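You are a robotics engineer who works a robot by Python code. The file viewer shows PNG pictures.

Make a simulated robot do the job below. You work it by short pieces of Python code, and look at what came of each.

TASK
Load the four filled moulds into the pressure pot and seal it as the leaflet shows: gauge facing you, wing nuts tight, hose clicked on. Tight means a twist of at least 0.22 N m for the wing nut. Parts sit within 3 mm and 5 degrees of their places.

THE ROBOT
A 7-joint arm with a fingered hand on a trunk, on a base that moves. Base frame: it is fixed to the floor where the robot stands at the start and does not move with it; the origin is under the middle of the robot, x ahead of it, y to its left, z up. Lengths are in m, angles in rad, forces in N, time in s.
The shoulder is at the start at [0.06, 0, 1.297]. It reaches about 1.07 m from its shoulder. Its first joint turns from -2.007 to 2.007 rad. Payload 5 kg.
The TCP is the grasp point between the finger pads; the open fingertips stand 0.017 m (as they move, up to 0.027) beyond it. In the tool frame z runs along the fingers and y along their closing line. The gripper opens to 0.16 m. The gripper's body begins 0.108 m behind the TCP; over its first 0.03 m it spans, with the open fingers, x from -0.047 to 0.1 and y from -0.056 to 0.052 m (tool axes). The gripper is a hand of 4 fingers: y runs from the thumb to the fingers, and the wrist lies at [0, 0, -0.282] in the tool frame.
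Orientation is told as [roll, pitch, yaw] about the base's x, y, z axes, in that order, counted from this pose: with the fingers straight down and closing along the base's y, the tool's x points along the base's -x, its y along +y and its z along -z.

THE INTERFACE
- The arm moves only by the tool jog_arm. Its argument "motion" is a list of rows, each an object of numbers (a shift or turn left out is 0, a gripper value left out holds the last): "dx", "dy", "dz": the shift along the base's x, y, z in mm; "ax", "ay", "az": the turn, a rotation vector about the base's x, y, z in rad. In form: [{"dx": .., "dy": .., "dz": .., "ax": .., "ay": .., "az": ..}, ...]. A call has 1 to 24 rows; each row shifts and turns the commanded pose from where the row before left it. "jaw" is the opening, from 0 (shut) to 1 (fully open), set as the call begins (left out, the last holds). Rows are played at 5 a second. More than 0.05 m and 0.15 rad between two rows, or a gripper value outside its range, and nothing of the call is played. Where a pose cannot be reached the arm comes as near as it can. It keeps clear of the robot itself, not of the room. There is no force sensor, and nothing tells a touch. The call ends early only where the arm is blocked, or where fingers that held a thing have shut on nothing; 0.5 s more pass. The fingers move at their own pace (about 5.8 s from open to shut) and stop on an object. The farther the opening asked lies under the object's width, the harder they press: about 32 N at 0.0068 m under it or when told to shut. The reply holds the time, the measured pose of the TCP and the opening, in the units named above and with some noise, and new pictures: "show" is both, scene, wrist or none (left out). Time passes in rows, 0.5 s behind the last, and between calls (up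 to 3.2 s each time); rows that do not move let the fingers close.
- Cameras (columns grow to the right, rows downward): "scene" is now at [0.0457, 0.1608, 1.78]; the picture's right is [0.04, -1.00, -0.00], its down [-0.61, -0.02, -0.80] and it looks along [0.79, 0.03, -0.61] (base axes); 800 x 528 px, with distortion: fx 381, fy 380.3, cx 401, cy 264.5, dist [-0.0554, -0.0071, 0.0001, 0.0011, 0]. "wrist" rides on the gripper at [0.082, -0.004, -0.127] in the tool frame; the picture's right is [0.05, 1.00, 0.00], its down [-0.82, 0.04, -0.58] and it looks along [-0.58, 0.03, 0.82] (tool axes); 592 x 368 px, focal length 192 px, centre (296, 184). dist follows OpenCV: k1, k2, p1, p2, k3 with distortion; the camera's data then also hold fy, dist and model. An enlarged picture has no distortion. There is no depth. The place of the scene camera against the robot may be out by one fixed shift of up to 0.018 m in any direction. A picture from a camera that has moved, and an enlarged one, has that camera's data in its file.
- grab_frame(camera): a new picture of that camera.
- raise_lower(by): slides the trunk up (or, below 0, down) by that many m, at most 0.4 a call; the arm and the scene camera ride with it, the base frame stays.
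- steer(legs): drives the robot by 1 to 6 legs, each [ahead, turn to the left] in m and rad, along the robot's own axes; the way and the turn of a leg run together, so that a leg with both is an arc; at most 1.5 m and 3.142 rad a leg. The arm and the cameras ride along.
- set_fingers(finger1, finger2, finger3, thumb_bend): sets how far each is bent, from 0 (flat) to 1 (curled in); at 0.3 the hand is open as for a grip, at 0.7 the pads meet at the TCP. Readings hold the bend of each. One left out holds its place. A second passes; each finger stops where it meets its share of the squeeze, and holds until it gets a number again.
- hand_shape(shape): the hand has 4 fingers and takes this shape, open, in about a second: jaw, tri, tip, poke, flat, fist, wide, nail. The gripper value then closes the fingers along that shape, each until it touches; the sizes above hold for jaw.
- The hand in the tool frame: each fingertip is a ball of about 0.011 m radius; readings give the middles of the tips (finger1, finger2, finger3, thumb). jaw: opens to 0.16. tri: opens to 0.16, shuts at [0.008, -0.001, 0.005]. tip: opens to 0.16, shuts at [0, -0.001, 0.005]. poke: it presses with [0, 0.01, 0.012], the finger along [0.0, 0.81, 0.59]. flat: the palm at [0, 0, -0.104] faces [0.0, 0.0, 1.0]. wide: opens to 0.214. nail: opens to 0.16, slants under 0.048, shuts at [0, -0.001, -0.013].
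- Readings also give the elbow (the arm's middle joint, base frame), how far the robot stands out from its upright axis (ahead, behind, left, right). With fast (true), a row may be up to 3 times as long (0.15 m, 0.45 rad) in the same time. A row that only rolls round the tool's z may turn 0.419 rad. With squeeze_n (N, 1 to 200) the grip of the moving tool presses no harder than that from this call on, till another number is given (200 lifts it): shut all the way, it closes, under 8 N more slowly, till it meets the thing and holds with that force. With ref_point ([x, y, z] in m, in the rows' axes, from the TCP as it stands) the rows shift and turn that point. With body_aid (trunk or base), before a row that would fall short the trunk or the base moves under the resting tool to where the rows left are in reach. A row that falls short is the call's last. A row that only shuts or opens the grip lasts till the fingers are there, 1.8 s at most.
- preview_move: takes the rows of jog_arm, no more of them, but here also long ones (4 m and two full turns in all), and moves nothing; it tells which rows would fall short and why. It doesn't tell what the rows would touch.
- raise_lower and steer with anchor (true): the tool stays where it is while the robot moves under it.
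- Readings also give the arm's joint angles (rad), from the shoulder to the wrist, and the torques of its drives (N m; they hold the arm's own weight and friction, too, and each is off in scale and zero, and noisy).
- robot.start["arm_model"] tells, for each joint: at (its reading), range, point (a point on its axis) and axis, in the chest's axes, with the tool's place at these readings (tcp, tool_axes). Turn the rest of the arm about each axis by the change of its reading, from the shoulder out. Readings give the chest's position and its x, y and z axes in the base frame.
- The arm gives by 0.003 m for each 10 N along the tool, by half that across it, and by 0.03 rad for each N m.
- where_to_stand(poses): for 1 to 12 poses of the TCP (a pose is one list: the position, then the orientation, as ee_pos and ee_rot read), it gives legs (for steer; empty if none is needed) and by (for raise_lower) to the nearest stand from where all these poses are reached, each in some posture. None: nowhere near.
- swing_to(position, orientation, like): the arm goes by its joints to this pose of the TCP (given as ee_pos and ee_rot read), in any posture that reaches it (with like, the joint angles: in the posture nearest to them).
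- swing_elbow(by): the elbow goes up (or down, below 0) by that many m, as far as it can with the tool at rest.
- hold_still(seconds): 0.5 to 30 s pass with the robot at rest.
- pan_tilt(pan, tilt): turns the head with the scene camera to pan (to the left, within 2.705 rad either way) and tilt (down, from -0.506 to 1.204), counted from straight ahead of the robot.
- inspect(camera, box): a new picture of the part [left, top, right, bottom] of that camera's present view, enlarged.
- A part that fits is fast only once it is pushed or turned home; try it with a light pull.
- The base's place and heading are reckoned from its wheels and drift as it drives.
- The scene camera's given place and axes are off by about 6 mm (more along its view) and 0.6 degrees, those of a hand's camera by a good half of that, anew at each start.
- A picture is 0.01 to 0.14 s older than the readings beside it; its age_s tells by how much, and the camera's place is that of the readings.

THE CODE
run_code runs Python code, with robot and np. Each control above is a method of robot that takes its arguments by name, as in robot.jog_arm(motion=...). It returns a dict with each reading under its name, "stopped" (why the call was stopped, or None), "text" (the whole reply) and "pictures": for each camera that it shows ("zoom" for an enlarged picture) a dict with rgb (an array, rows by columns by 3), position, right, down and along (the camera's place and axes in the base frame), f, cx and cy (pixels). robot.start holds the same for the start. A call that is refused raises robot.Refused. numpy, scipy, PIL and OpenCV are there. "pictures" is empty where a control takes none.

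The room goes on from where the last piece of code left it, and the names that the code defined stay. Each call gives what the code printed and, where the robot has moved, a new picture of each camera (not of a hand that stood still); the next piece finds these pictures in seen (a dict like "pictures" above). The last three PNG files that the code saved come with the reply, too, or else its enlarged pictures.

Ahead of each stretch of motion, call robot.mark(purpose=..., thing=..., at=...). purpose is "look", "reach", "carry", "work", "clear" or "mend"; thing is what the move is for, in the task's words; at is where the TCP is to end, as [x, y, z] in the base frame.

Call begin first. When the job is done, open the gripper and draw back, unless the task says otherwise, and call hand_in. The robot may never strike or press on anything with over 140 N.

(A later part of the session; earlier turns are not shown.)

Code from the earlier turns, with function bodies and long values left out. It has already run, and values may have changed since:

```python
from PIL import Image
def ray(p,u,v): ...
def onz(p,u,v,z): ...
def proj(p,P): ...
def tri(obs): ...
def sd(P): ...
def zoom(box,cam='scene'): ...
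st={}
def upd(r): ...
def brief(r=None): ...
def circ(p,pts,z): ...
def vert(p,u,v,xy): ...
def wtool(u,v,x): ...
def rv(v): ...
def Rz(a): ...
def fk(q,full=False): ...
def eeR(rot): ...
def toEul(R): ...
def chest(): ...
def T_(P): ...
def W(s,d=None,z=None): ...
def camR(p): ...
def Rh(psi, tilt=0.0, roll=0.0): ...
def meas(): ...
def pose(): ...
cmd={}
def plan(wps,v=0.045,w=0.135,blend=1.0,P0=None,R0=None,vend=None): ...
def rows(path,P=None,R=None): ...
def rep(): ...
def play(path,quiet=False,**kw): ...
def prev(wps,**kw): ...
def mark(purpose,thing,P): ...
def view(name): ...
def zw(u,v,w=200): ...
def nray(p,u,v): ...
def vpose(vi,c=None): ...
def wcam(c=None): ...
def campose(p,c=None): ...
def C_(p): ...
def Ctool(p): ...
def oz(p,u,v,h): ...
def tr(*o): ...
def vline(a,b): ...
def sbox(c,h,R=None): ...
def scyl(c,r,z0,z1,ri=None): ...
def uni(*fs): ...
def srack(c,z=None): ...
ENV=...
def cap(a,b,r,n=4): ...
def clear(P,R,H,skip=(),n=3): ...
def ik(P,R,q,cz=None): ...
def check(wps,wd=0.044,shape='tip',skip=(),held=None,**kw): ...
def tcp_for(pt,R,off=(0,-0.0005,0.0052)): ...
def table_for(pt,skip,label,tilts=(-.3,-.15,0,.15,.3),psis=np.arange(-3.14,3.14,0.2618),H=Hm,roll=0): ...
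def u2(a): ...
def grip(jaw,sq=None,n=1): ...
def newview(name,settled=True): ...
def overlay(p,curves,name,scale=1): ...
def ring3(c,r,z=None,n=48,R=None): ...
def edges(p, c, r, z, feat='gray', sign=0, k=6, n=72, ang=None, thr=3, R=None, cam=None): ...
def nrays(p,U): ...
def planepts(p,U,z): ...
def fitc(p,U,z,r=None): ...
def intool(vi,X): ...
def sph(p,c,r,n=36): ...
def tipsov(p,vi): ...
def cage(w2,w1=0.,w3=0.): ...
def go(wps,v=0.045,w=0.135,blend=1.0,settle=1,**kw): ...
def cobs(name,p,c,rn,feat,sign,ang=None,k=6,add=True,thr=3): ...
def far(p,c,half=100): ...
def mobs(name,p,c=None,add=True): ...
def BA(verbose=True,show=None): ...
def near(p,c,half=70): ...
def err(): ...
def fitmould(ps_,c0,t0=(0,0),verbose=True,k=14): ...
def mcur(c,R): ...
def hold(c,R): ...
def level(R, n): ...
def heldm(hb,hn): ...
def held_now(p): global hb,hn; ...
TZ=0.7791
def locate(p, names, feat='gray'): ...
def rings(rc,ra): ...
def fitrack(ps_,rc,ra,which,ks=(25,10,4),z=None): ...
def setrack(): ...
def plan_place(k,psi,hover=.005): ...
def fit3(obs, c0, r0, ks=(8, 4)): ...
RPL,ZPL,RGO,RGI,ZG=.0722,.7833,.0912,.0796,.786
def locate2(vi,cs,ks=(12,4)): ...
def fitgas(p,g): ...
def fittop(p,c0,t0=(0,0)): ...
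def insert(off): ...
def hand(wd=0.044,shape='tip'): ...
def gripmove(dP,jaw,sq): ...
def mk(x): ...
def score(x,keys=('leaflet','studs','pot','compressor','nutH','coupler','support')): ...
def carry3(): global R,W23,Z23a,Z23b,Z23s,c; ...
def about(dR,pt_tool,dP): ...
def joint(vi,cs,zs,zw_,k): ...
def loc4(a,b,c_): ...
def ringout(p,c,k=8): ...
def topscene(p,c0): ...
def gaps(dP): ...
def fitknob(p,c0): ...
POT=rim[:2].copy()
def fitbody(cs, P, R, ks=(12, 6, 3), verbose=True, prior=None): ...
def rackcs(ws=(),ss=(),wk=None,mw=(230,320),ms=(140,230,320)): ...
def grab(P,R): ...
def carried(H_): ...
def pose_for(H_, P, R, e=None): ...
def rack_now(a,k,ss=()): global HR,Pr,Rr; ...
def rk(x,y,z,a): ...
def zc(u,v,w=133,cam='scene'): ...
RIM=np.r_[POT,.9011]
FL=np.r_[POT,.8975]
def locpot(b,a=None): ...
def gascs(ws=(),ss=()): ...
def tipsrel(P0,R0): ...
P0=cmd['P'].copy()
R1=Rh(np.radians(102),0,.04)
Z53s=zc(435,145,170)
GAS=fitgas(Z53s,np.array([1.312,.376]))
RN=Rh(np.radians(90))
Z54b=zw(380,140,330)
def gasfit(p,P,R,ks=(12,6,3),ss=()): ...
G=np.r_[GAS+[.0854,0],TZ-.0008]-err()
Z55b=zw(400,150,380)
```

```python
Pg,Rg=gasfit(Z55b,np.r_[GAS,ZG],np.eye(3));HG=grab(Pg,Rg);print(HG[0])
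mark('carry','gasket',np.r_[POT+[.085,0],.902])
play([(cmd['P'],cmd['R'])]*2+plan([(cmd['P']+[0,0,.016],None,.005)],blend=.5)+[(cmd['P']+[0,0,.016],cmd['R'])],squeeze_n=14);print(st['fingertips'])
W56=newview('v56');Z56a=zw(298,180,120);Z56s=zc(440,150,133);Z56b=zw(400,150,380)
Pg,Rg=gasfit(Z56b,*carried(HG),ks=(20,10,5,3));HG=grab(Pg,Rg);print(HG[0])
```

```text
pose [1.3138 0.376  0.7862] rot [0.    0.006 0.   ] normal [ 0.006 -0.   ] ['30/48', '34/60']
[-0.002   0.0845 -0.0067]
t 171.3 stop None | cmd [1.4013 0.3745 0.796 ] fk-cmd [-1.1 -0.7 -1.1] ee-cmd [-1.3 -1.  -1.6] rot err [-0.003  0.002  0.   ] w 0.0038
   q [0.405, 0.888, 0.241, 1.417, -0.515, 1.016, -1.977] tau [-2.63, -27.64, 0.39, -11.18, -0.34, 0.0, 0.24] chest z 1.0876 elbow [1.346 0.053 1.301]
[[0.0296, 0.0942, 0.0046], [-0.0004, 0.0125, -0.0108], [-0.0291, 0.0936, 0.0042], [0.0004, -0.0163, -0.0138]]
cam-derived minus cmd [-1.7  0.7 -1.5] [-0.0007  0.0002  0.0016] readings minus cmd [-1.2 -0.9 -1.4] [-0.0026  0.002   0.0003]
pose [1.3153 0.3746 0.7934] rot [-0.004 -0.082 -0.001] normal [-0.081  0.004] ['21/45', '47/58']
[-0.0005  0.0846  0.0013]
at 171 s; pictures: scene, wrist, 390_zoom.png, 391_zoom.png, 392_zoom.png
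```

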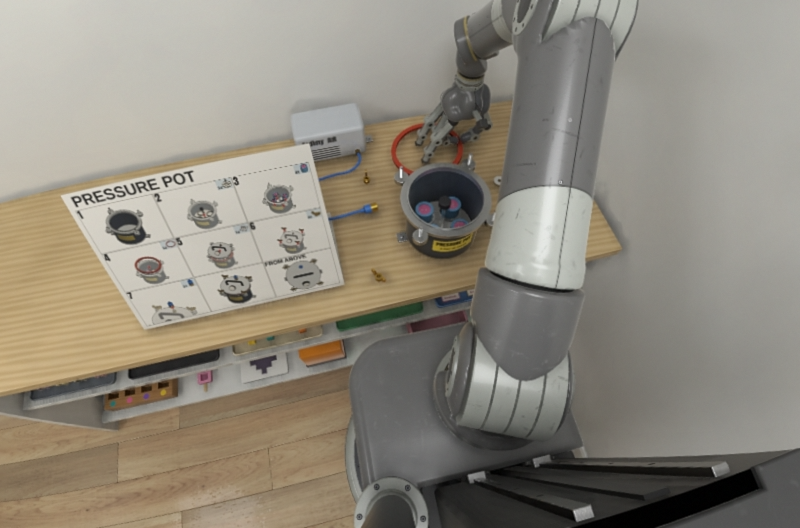

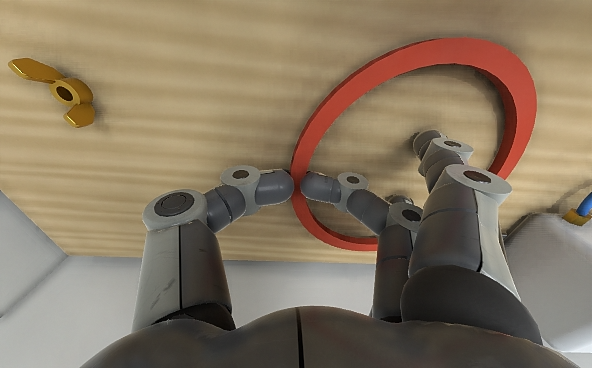

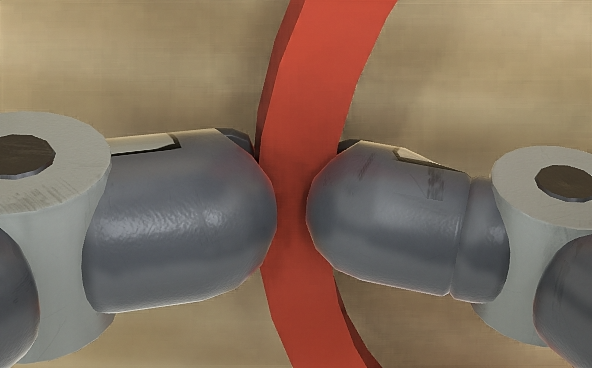

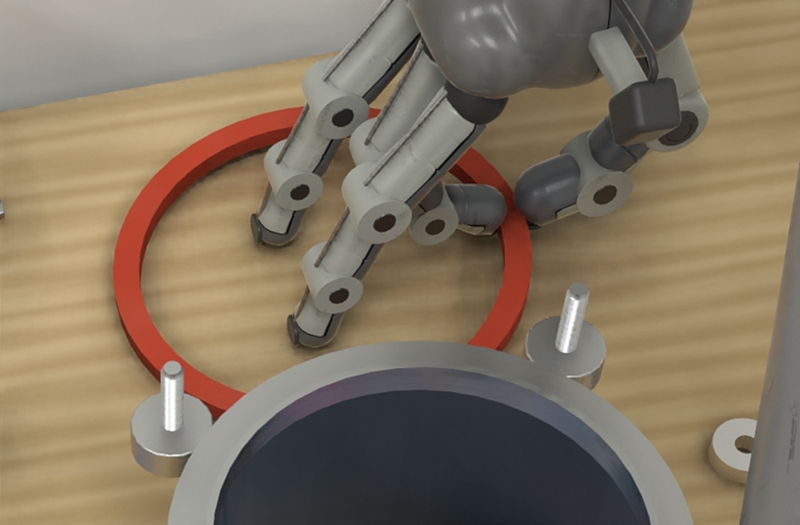

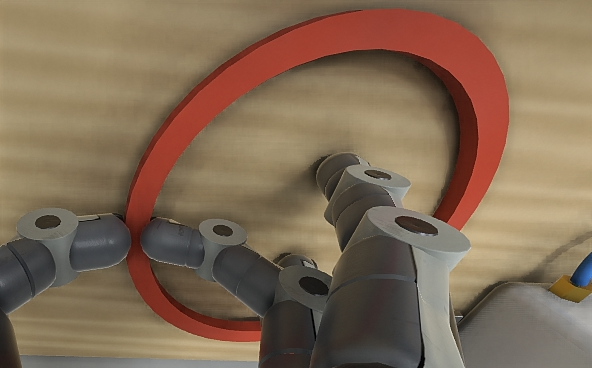

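```python
go([(cmd['P']+[-.002,0,.022],None,.006)],blend=.5,settle=1,squeeze_n=18);print(st['fingertips'])
W57=newview('v57');Z57a=zw(298,180,120);Z57s=zc(440,145,133);Z57b=zw(400,150,380)
Pg,Rg=gasfit(Z57b,*carried(HG),ks=(25,12,5,3));HG=grab(Pg,Rg);print(HG[0],'lowest',Pg[2]-.007-RGO*np.linalg.norm(Rg[:2,2]))
```

```text
t 172.6 stop None | cmd [1.3993 0.3745 0.818 ] fk-cmd [-0.8 -0.2 -0.7] ee-cmd [-0.9 -0.3 -0.2] rot err [-0.002 -0.001  0.001] w 0.0024
   q [0.403, 0.852, 0.244, 1.419, -0.52, 1.054, -1.99] tau [-1.81, -26.8, 0.84, -11.71, -0.04, 0.16, 0.02] chest z 1.0877 elbow [1.341 0.047 1.31 ]
[[0.0296, 0.0942, 0.0046], [-0.0004, 0.0125, -0.0108], [-0.0297, 0.0938, 0.0045], [0.0001, -0.014, -0.0141]]
cam-derived minus cmd [-2.1  0.8 -0.3] [-0.003   0.0003  0.0036] readings minus cmd [-0.9 -0.2 -0.4] [-0.0021 -0.0008  0.001 ]
pose [1.3134 0.3747 0.8145] rot [-0.004 -0.104  0.   ] normal [-0.104  0.004] ['29/45', '36/58']
[-0.0002  0.0846  0.0031] lowest 0.798030377757633
at 173 s; pictures: scene, wrist, 396_zoom.png, 397_zoom.png, 398_zoom.png
```

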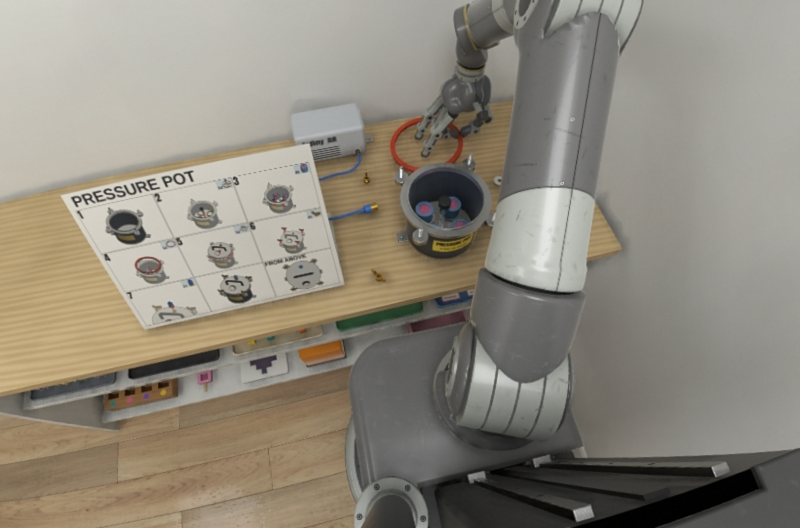

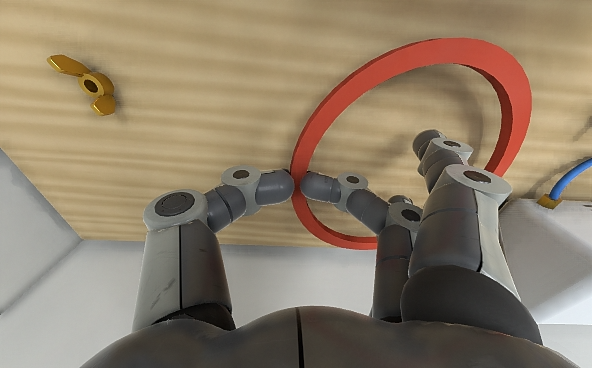

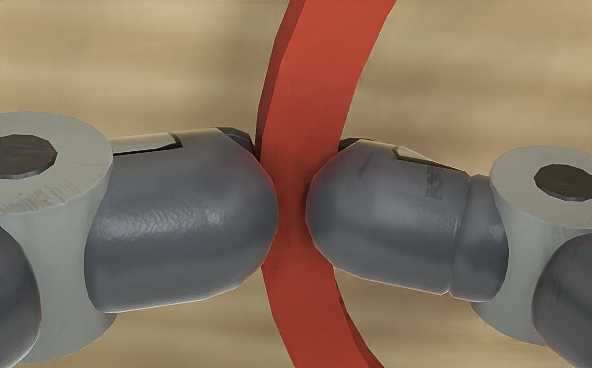

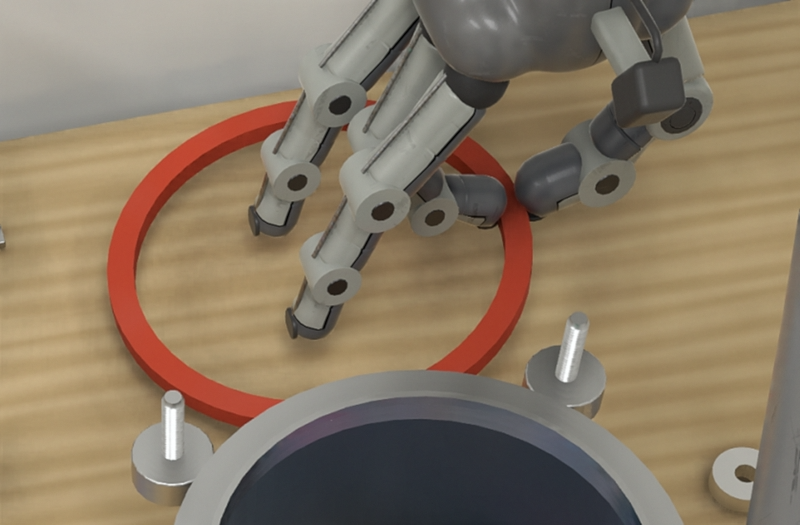

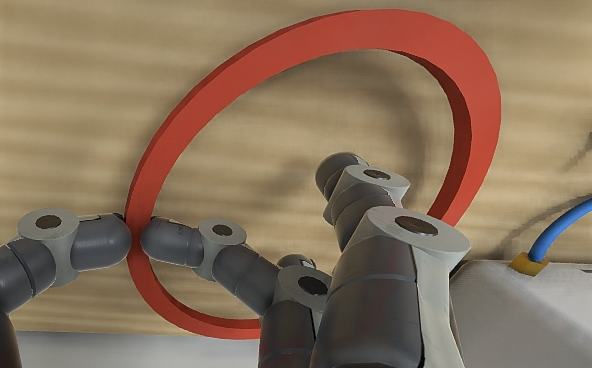

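```python
import inspect as _i
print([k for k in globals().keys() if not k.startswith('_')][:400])
print(cmd, pose())
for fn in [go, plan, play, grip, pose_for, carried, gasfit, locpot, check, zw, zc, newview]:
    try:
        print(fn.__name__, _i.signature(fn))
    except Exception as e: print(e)
```

```text
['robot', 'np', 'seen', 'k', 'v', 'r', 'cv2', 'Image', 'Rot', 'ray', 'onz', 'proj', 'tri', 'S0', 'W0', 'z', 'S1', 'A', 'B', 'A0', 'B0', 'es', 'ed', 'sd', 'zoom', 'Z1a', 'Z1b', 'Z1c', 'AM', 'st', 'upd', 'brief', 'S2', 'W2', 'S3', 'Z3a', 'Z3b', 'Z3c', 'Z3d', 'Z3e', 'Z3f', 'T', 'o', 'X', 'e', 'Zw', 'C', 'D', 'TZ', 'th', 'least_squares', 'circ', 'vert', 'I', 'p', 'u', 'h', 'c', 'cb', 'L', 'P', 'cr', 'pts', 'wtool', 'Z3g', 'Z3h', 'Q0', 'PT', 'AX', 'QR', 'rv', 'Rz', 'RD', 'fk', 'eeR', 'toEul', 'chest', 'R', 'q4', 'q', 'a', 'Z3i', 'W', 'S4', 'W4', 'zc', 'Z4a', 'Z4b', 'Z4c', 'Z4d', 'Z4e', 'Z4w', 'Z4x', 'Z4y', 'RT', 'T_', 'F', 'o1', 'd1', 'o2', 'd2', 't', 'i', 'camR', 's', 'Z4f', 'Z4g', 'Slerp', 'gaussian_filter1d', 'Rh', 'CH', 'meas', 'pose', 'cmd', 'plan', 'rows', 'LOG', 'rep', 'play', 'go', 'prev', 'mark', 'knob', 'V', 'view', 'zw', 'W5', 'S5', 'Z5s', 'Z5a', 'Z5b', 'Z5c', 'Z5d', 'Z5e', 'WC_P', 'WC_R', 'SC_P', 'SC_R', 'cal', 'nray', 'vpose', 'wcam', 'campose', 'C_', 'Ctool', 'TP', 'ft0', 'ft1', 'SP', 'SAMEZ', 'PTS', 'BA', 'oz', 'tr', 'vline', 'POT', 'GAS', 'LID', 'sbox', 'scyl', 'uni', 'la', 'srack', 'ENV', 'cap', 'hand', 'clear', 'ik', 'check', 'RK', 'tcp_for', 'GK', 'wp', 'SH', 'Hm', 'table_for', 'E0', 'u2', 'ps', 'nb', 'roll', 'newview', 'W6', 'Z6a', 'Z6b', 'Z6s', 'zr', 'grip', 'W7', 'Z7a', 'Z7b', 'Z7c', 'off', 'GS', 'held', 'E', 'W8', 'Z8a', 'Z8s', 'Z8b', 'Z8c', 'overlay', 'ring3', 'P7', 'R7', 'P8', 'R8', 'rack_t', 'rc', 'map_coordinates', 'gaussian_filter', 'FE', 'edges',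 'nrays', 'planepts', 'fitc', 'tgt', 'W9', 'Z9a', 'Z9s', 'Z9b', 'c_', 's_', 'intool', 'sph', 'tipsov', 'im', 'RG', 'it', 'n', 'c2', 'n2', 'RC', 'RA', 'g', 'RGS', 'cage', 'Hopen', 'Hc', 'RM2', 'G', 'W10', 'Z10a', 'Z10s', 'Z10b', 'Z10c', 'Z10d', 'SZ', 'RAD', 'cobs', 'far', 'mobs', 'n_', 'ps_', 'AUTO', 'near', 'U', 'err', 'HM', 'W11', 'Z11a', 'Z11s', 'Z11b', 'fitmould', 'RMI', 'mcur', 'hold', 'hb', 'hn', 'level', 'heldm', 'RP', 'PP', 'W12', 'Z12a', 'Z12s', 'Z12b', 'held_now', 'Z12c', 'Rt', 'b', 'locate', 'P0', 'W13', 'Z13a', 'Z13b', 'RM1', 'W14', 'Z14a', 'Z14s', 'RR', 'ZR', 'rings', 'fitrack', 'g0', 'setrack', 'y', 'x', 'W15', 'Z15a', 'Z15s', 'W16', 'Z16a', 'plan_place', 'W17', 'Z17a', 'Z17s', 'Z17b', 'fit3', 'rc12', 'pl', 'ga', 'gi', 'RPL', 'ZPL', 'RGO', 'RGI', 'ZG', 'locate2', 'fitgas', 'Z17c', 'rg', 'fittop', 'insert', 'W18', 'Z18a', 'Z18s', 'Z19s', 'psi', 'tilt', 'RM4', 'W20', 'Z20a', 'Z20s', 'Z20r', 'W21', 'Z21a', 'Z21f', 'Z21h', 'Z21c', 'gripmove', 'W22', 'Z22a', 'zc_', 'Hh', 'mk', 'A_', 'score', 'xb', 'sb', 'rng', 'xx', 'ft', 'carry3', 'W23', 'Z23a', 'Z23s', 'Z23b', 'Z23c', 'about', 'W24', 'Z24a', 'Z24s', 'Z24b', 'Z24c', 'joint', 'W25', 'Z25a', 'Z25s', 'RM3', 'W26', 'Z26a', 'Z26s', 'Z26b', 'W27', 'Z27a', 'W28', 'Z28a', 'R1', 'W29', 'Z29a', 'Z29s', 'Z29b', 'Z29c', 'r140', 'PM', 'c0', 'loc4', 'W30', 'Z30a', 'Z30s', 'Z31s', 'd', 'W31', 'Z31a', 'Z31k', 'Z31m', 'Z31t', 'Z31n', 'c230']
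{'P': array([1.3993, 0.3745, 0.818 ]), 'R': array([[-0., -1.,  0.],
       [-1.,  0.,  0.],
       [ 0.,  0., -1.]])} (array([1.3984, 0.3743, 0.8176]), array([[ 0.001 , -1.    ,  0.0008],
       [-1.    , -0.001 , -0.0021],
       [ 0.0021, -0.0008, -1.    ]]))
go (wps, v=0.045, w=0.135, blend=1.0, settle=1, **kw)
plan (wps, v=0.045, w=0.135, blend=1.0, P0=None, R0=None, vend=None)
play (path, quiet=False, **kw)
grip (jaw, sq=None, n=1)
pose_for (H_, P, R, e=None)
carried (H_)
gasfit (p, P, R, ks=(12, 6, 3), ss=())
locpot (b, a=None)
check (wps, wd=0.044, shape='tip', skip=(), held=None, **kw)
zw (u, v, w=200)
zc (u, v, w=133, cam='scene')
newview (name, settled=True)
at 173 s; pictures: none, as the robot has not moved
```

```python
r=robot.grab_frame(camera='scene'); Image.fromarray(r['pictures']['scene']['rgb']).save('a_scene.png')
r=robot.grab_frame(camera='wrist'); Image.fromarray(r['pictures']['wrist']['rgb']).save('a_wrist.png')
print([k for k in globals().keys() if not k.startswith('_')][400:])
import dis
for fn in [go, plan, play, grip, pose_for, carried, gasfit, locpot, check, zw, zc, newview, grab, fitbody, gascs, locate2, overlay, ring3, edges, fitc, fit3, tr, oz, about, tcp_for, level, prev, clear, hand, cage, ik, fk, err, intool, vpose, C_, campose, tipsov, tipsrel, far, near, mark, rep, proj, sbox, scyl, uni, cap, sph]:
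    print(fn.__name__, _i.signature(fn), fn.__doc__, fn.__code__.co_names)
print(ENV.keys())
print(st.keys())
```

```text
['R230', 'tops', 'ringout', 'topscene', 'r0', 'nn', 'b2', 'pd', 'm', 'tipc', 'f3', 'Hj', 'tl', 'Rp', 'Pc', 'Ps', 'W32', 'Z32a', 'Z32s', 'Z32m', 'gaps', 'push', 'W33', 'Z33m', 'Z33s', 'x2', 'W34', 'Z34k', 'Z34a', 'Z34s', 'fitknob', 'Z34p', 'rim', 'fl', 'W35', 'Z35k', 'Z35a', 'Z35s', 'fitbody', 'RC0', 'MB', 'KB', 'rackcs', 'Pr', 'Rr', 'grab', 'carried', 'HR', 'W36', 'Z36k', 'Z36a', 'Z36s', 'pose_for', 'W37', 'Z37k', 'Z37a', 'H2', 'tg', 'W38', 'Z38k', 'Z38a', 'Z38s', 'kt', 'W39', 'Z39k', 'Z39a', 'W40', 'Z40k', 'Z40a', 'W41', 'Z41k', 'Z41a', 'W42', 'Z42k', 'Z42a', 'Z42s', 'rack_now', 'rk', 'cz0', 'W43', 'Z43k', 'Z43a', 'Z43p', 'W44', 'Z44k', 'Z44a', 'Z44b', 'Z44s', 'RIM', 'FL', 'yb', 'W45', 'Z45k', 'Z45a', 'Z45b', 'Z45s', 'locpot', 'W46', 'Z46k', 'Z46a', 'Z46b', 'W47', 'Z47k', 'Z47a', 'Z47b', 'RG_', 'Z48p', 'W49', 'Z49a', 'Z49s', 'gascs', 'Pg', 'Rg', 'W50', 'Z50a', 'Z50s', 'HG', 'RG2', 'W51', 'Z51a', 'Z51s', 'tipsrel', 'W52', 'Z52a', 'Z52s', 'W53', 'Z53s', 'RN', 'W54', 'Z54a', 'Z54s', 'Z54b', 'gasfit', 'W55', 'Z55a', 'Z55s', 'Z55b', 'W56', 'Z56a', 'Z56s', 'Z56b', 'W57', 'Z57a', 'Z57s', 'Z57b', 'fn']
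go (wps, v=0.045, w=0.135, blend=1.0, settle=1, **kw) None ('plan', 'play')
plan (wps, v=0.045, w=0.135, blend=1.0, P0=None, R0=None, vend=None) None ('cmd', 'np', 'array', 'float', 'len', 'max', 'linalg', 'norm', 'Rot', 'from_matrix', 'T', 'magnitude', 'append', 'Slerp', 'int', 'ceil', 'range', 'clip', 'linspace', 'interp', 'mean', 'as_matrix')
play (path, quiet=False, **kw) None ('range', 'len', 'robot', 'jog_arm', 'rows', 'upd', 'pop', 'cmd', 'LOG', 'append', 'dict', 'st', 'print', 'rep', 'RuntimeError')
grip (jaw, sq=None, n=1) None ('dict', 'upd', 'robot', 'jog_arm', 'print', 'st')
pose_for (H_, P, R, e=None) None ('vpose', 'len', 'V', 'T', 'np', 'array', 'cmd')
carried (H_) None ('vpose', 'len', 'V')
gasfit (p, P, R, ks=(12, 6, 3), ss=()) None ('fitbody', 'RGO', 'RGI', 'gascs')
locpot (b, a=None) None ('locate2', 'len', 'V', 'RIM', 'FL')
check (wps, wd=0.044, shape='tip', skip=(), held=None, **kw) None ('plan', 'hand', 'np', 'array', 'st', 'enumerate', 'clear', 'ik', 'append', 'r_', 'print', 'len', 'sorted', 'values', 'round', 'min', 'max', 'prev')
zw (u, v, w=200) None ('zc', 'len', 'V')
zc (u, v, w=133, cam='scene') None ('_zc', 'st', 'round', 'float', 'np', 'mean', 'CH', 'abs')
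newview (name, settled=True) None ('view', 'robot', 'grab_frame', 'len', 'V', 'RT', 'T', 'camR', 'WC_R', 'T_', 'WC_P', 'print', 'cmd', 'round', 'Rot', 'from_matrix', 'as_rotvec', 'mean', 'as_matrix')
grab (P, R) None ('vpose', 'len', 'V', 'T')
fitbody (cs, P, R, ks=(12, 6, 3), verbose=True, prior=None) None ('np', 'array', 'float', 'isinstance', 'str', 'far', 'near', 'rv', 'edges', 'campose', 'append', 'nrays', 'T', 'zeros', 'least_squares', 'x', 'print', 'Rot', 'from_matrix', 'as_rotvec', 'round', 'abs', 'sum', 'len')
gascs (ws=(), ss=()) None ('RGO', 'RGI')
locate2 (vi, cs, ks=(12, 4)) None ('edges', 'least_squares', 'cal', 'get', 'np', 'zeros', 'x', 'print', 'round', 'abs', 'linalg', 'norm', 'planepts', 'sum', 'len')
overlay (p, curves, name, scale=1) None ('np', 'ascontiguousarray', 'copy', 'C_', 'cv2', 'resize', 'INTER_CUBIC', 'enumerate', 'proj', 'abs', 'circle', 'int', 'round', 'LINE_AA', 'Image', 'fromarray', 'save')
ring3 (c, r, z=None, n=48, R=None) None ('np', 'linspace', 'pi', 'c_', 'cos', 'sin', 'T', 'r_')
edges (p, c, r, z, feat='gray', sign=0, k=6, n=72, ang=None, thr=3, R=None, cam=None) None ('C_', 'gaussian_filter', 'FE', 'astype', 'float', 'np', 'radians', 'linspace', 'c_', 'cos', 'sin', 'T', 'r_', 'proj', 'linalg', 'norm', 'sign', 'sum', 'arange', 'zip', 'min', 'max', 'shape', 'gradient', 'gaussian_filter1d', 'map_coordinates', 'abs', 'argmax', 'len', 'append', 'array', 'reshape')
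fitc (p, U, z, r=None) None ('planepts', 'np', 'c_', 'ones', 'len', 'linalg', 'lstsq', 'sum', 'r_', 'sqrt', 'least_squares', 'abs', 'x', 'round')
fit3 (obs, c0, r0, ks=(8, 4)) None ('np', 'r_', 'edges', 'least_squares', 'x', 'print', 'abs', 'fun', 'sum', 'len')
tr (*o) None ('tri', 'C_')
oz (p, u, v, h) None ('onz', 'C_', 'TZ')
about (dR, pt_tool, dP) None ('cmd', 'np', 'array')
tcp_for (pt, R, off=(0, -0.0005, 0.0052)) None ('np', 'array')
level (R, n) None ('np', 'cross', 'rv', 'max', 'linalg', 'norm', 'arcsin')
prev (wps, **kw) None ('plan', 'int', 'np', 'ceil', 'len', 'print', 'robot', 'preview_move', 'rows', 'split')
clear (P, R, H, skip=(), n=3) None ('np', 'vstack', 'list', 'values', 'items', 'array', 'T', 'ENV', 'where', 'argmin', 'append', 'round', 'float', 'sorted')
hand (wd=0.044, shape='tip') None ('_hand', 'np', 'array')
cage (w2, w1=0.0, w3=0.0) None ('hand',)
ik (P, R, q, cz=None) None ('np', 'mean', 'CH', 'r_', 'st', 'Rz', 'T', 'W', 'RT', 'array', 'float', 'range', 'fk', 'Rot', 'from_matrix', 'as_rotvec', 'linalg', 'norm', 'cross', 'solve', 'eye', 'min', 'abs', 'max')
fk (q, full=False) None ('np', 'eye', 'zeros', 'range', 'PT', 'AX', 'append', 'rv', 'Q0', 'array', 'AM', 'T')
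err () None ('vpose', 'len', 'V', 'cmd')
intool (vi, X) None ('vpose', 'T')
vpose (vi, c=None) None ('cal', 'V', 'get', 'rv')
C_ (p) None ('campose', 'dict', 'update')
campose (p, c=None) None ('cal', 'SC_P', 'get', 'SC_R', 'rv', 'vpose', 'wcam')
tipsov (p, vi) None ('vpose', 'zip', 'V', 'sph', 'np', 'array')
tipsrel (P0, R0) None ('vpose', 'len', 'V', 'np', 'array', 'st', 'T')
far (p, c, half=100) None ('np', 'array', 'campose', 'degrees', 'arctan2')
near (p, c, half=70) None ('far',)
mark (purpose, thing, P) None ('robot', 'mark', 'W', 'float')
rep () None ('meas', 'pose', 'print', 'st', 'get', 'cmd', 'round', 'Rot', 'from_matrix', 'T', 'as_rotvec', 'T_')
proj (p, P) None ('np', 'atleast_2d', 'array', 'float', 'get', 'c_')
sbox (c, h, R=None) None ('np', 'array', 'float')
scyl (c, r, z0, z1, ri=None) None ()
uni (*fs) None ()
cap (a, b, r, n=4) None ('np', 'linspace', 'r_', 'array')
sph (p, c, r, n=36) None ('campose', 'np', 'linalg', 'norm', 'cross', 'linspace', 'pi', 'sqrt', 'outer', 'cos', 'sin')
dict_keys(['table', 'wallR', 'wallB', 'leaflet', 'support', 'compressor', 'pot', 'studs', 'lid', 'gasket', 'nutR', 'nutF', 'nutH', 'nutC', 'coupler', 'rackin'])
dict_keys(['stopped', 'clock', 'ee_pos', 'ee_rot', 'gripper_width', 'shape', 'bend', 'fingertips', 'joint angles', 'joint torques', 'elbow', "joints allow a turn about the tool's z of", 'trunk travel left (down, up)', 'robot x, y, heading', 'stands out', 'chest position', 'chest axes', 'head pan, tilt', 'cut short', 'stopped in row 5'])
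at 173 s; pictures: a_scene.png, a_wrist.png
```

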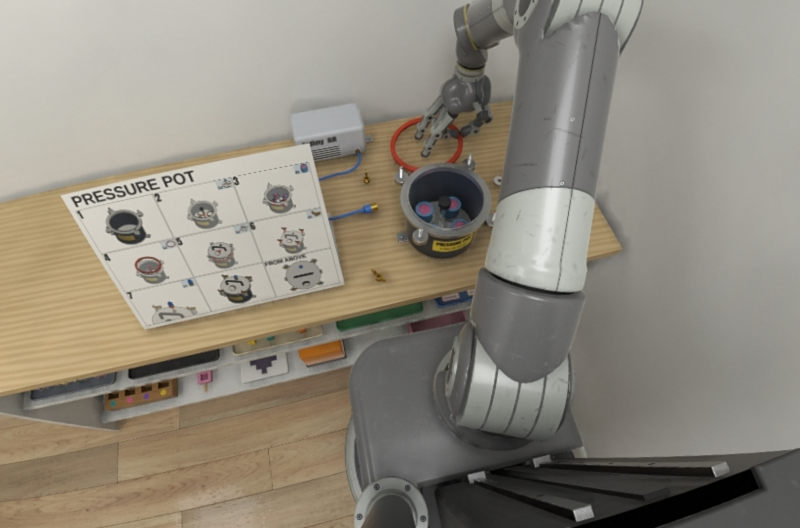

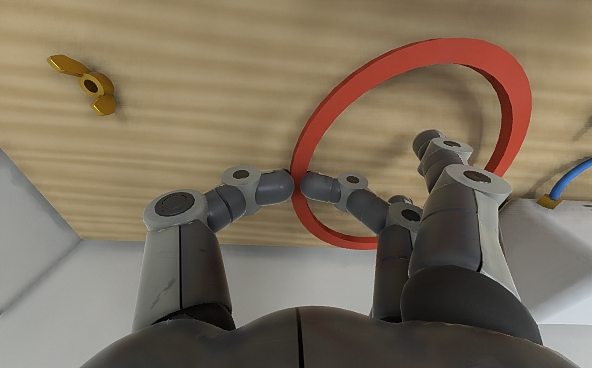

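```python
a=zc(170,280,110); b=zc(270,262,120); c=zc(230,300,150)
for n_,p_ in zip('abc',(a,b,c)): Image.fromarray(p_['rgb']).save(f'l_{n_}.png')
print(st['fingertips'], st['bend'], st['joint angles'], st['gripper_width'])
```

```text
[[0.0296, 0.0942, 0.0046], [-0.0004, 0.0125, -0.0108], [-0.0297, 0.0938, 0.0045], [0.0001, -0.014, -0.0141]] [0.27, 0.74, 0.27, 0.86] [0.403, 0.852, 0.244, 1.419, -0.52, 1.054, -1.99] 0.0024
at 173 s; pictures: l_a.png, l_b.png, l_c.png
```

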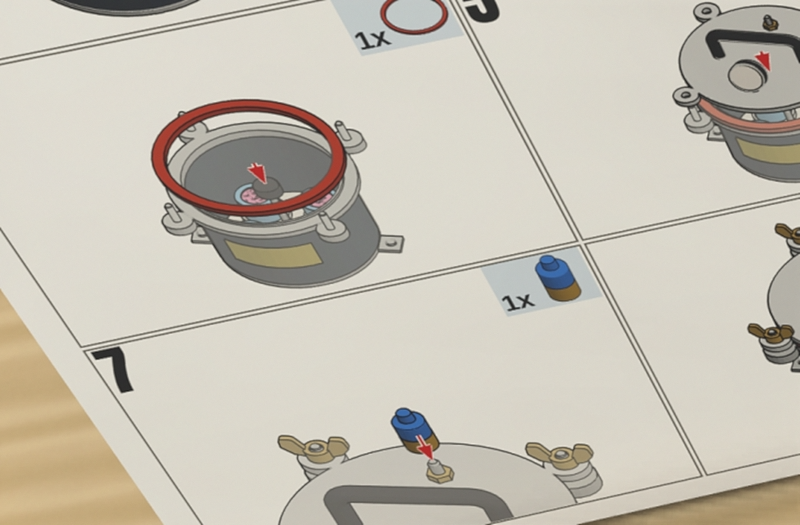

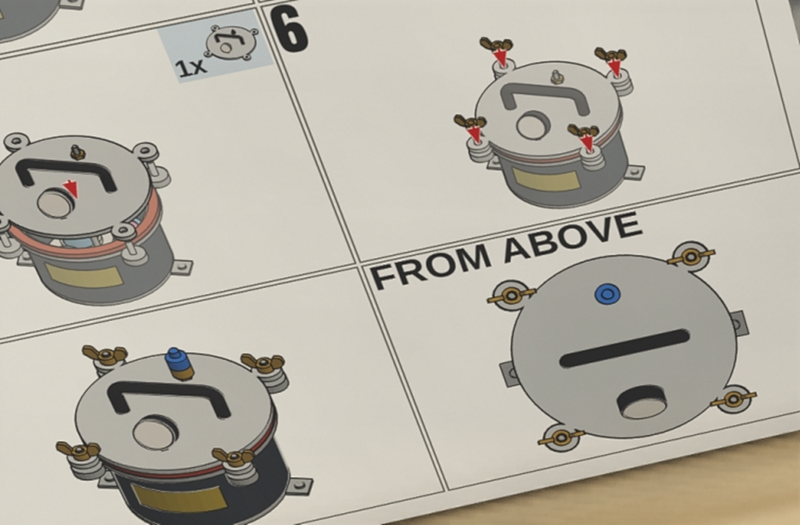

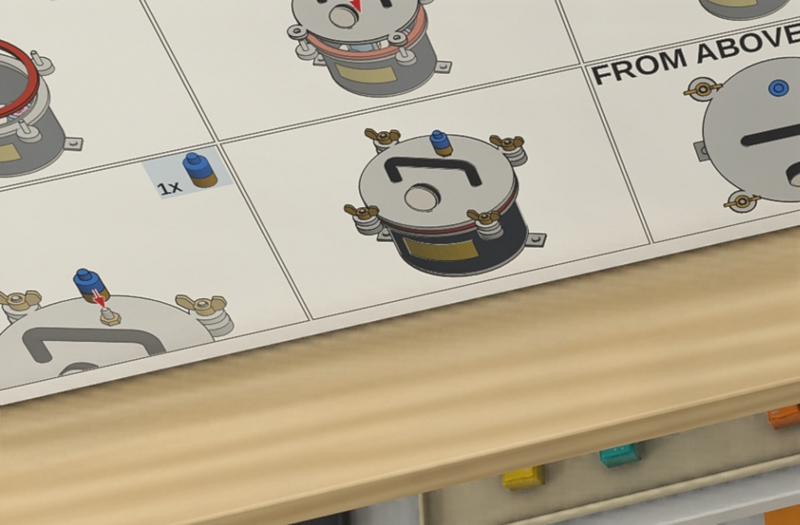

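```python
Rg1=Rh(np.radians(90),0,-0.08) if False else None
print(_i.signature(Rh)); print(Rh(90,0,-5).round(3)); print(Rh(np.pi/2,0,-0.08).round(3))
print(HG)
```

```text
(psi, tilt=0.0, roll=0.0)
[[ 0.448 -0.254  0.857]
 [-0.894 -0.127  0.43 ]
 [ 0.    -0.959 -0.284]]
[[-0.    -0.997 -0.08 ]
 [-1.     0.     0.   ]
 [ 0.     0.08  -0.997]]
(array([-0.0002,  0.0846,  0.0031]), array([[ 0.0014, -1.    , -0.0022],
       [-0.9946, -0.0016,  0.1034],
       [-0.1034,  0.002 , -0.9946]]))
at 173 s; pictures: none, as the robot has not moved
```

```python
Rg1=Rh(np.pi/2,0,-0.085)
Pt=np.r_[POT[:2],0.925]-Rg1@HG[0]
print(Pt)
wp=[((1.3993,0.368,0.90),cmd['R'],0.025),((1.392,0.315,0.955),Rg1,0.035),((Pt[0],Pt[1]+0.004,0.955),Rg1,0.035),(Pt+[0.001,0.0005,0.001],Rg1,0.018)]
check(wp,wd=0.01,shape='tip',skip=('gasket',))
```

```text
[1.368  0.1426 0.9209]
15 rows; clearance [(7, 'pot', 'f2', 14), (14, 'studs', 'f2', 9), (28, 'table', 'th', 0), (51, 'rackin', 'f2', 14), (53, 'gasket', 'f3', 0), (77, 'wallB', 'box', 0)]
   q end [ 0.63  0.22  0.26  2.16 -0.22  0.94 -2.26  0.  ] min [ 0.41  0.2   0.24  1.42 -0.52  0.94 -2.27  0.  ] max [ 0.63  0.84  0.26  2.16 -0.22  1.23 -2.    0.  ]
15 rows: every row is in reach
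at 173 s; pictures: scene, wrist
```

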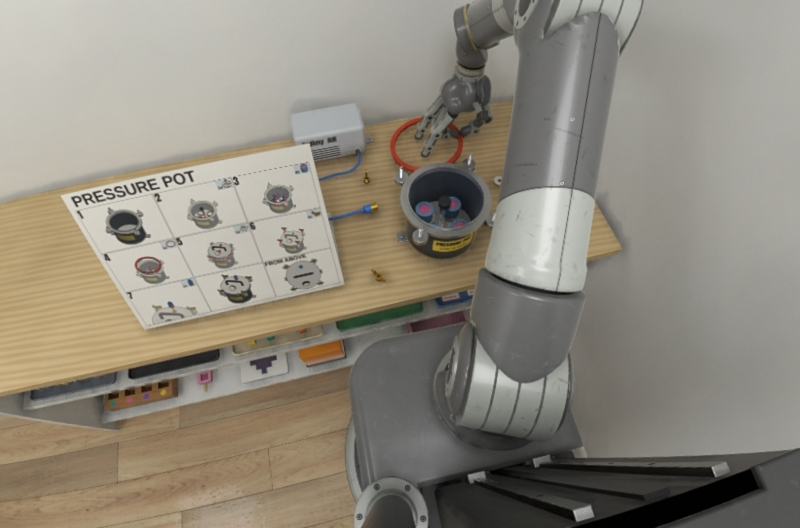

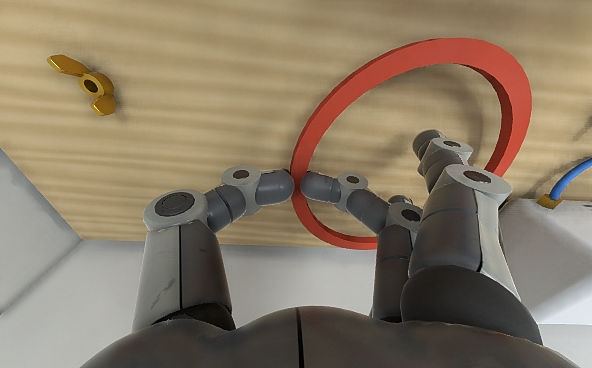

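```python
wp[-1]=(Pt+[0.001,0.0005,0.006],Rg1,0.018)
mark('carry','gasket',Pt-[0,0,0.02])
go(wp)
W58=newview('58'); Z58a=zw(400,150,330); Z58s=zc(443,200,140)
Pg,Rg=gasfit(Z58a,*carried(HG))
print(carried(HG)[0],Pg)
Image.fromarray(Z58s['rgb']).save('s.png')
overlay(Z58a,[ring3(Pg,RGO,R=Rg) if False else ring3(Pg[:2],RGO,Pg[2],R=Rg),ring3(POT[:2],0.0759,0.9011),ring3(POT[:2],0.092,0.8975)],'o.png')
```

```text
t 175.8 stop None | cmd [1.369  0.1431 0.9269] fk-cmd [-0.6 -0.1 -3.1] ee-cmd [-2.1  0.3 -3.6] rot err [-0.002  0.     0.003] w 0.0024
   q [0.691, 0.225, 0.333, 2.152, -0.246, 0.949, -2.236] tau [-1.6, -13.63, -1.03, -11.48, 0.13, 0.12, 0.09] chest z 1.0877 elbow [ 1.288 -0.143  1.455]
cam-derived minus cmd [-1.3 -0.  -3.8] [-0.0024 -0.0001  0.0056] readings minus cmd [-1.3  0.1 -3.4] [-0.0025  0.0001  0.0025]
pose [1.283  0.1432 0.9276] rot [-0.003 -0.016  0.002] normal [-0.016  0.003] ['24/36', '24/57']
[1.2831 0.1431 0.9275] [1.283  0.1432 0.9276]
at 176 s; pictures: scene, wrist, s.png, o.png
```

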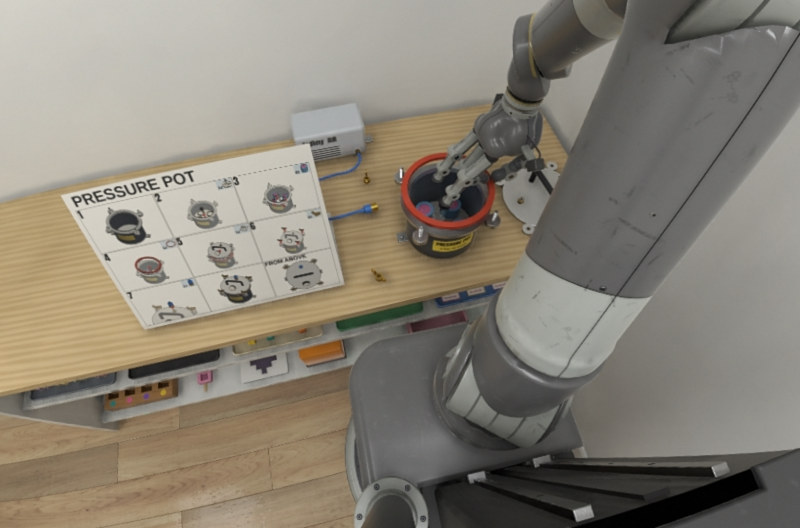

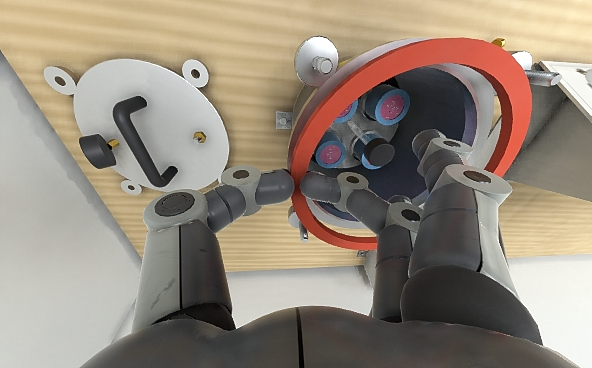

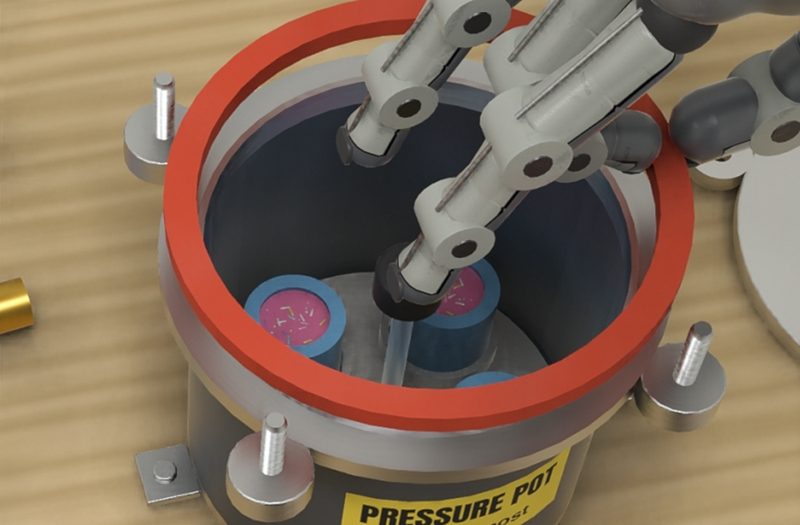

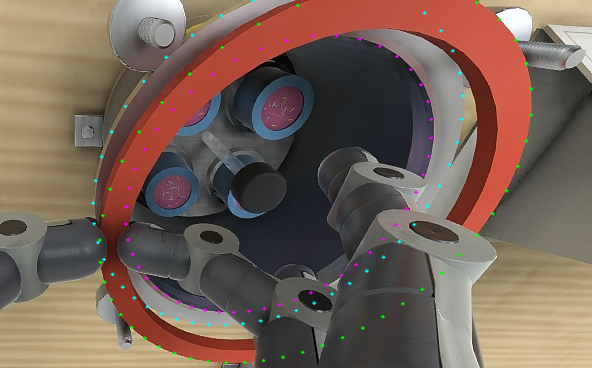

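```python
Z58l=zw(135,125,230); Z58ls=zc(530,197,110)
overlay(Z58s,[ring3(Pg[:2],RGO,Pg[2],R=Rg),ring3(Pg[:2],RGI,Pg[2],R=Rg),ring3(POT[:2],0.0759,0.9011),ring3(POT[:2],0.092,0.8975)],'o.png',2)
Image.fromarray(Z58l['rgb']).resize((1184,736),Image.BICUBIC).save('l.png')
Image.fromarray(Z58ls['rgb']).save('ls.png')
```

```text
at 176 s; pictures: o.png, l.png, ls.png
```

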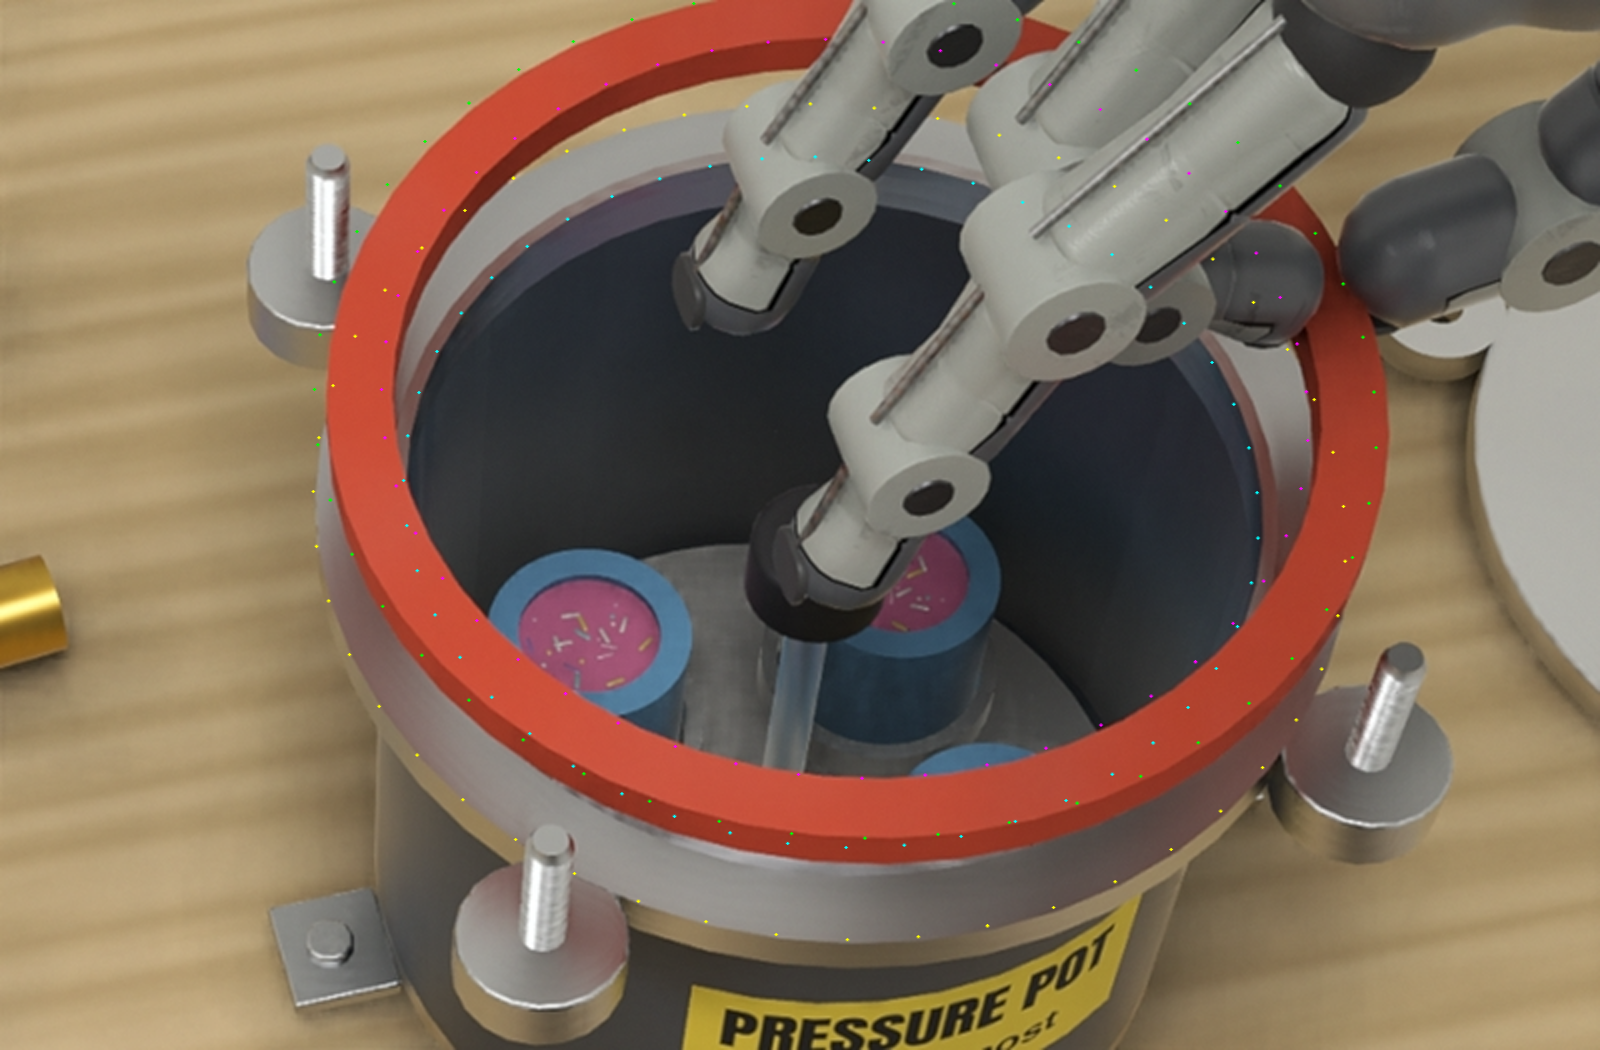

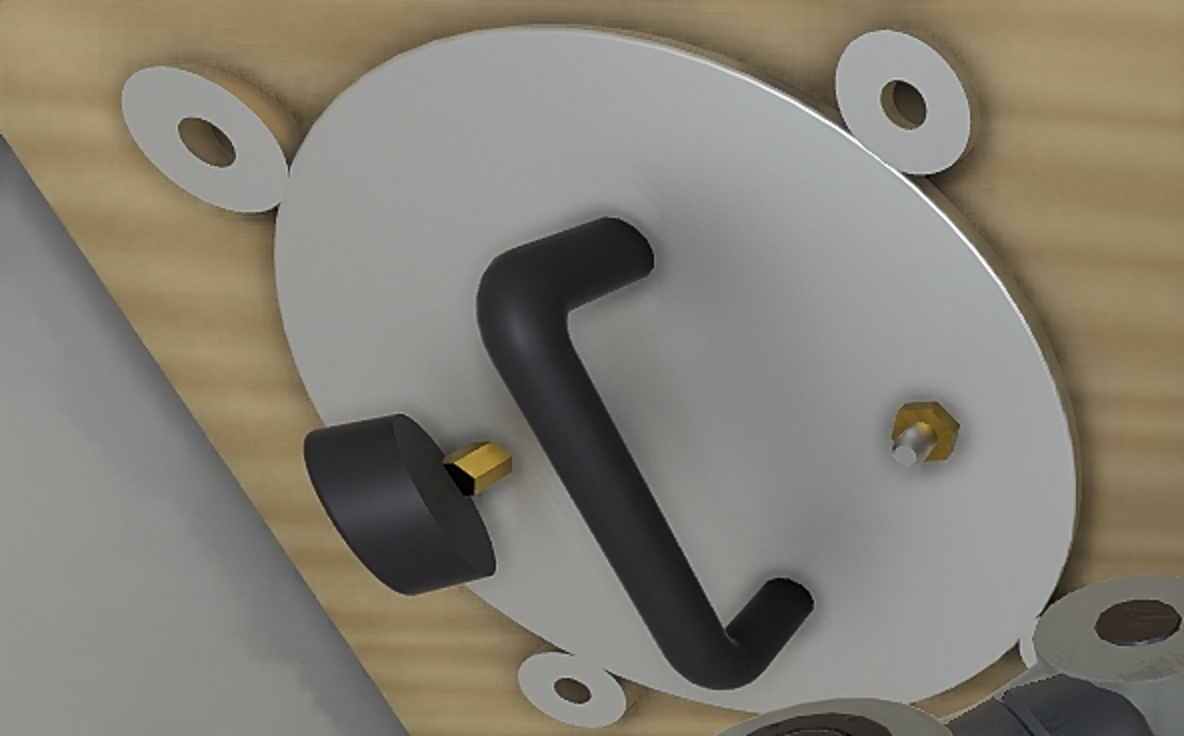

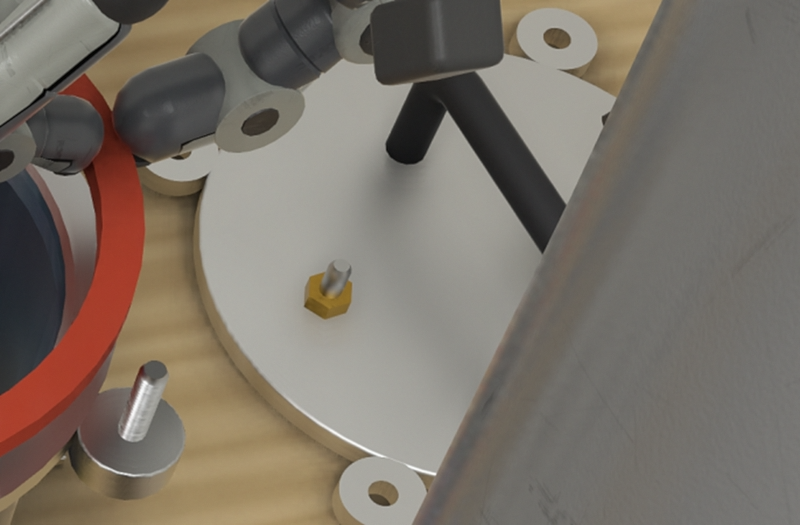

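```python
print(RIM); print(FL)
W59=newview('59'); Z59a=zw(410,140,300); Z59s=zc(443,195,150)
Pg,Rg=gasfit(Z59a,*carried(HG))
for nm,p in (('scene',Z59s),('wrist',Z59a)):
    U=edges(p,Pg[:2],RGO,Pg[2],'red',0,k=10,n=90,ang=far(p,Pg,80))
    print(nm,'gasket outer far',len(U),fitc(p,U,Pg[2],RGO),fitc(p,U,Pg[2]))
    U=edges(p,Pg[:2],RGI,Pg[2],'red',0,k=10,n=90,ang=near(p,Pg,80))
    print(nm,'gasket inner near',len(U),fitc(p,U,Pg[2],RGI),fitc(p,U,Pg[2]))
overlay(Z59a,[ring3(Pg[:2],RGO,Pg[2],R=Rg),ring3(POT[:2],0.0759,0.9011),ring3(POT[:2],0.092,0.8975),np.array([[POT[0]+a*0.0742,POT[1]+b*0.0742,0.9255] for a in (-1,1) for b in (-1,1)])],'o.png',2)
overlay(Z59s,[ring3(Pg[:2],RGO,Pg[2],R=Rg),ring3(POT[:2],0.0759,0.9011),ring3(POT[:2],0.092,0.8975),np.array([[POT[0]+a*0.0742,POT[1]+b*0.0742,0.9255] for a in (-1,1) for b in (-1,1)])],'o2.png',2)
```

```text
[1.2834 0.1428 0.9011]
[1.2834 0.1428 0.8975]
cam-derived minus cmd [-1.3 -0.  -3.8] [-0.0024 -0.0001  0.0056] readings minus cmd [-1.3  0.1 -3.4] [-0.0025  0.0001  0.0025]
pose [1.2829 0.1432 0.9276] rot [-0.002 -0.017  0.002] normal [-0.017  0.002] ['13/22', '31/57']
scene gasket outer far 63 (array([1.2858, 0.1426, 0.0912]), '56/63') (array([1.2859, 0.1429, 0.091 ]), '55/63')
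scene gasket inner near 90 (array([1.2846, 0.143 , 0.0796]), '82/90') (array([1.2843, 0.1423, 0.079 ]), '86/90')
wrist gasket outer far 26 (array([1.2852, 0.1422, 0.0912]), '23/26') (array([1.2881, 0.1434, 0.0943]), '22/26')
wrist gasket inner near 90 (array([1.2823, 0.1433, 0.0796]), '59/90') (array([1.2826, 0.1428, 0.0791]), '57/90')
at 176 s; pictures: o.png, o2.png
```

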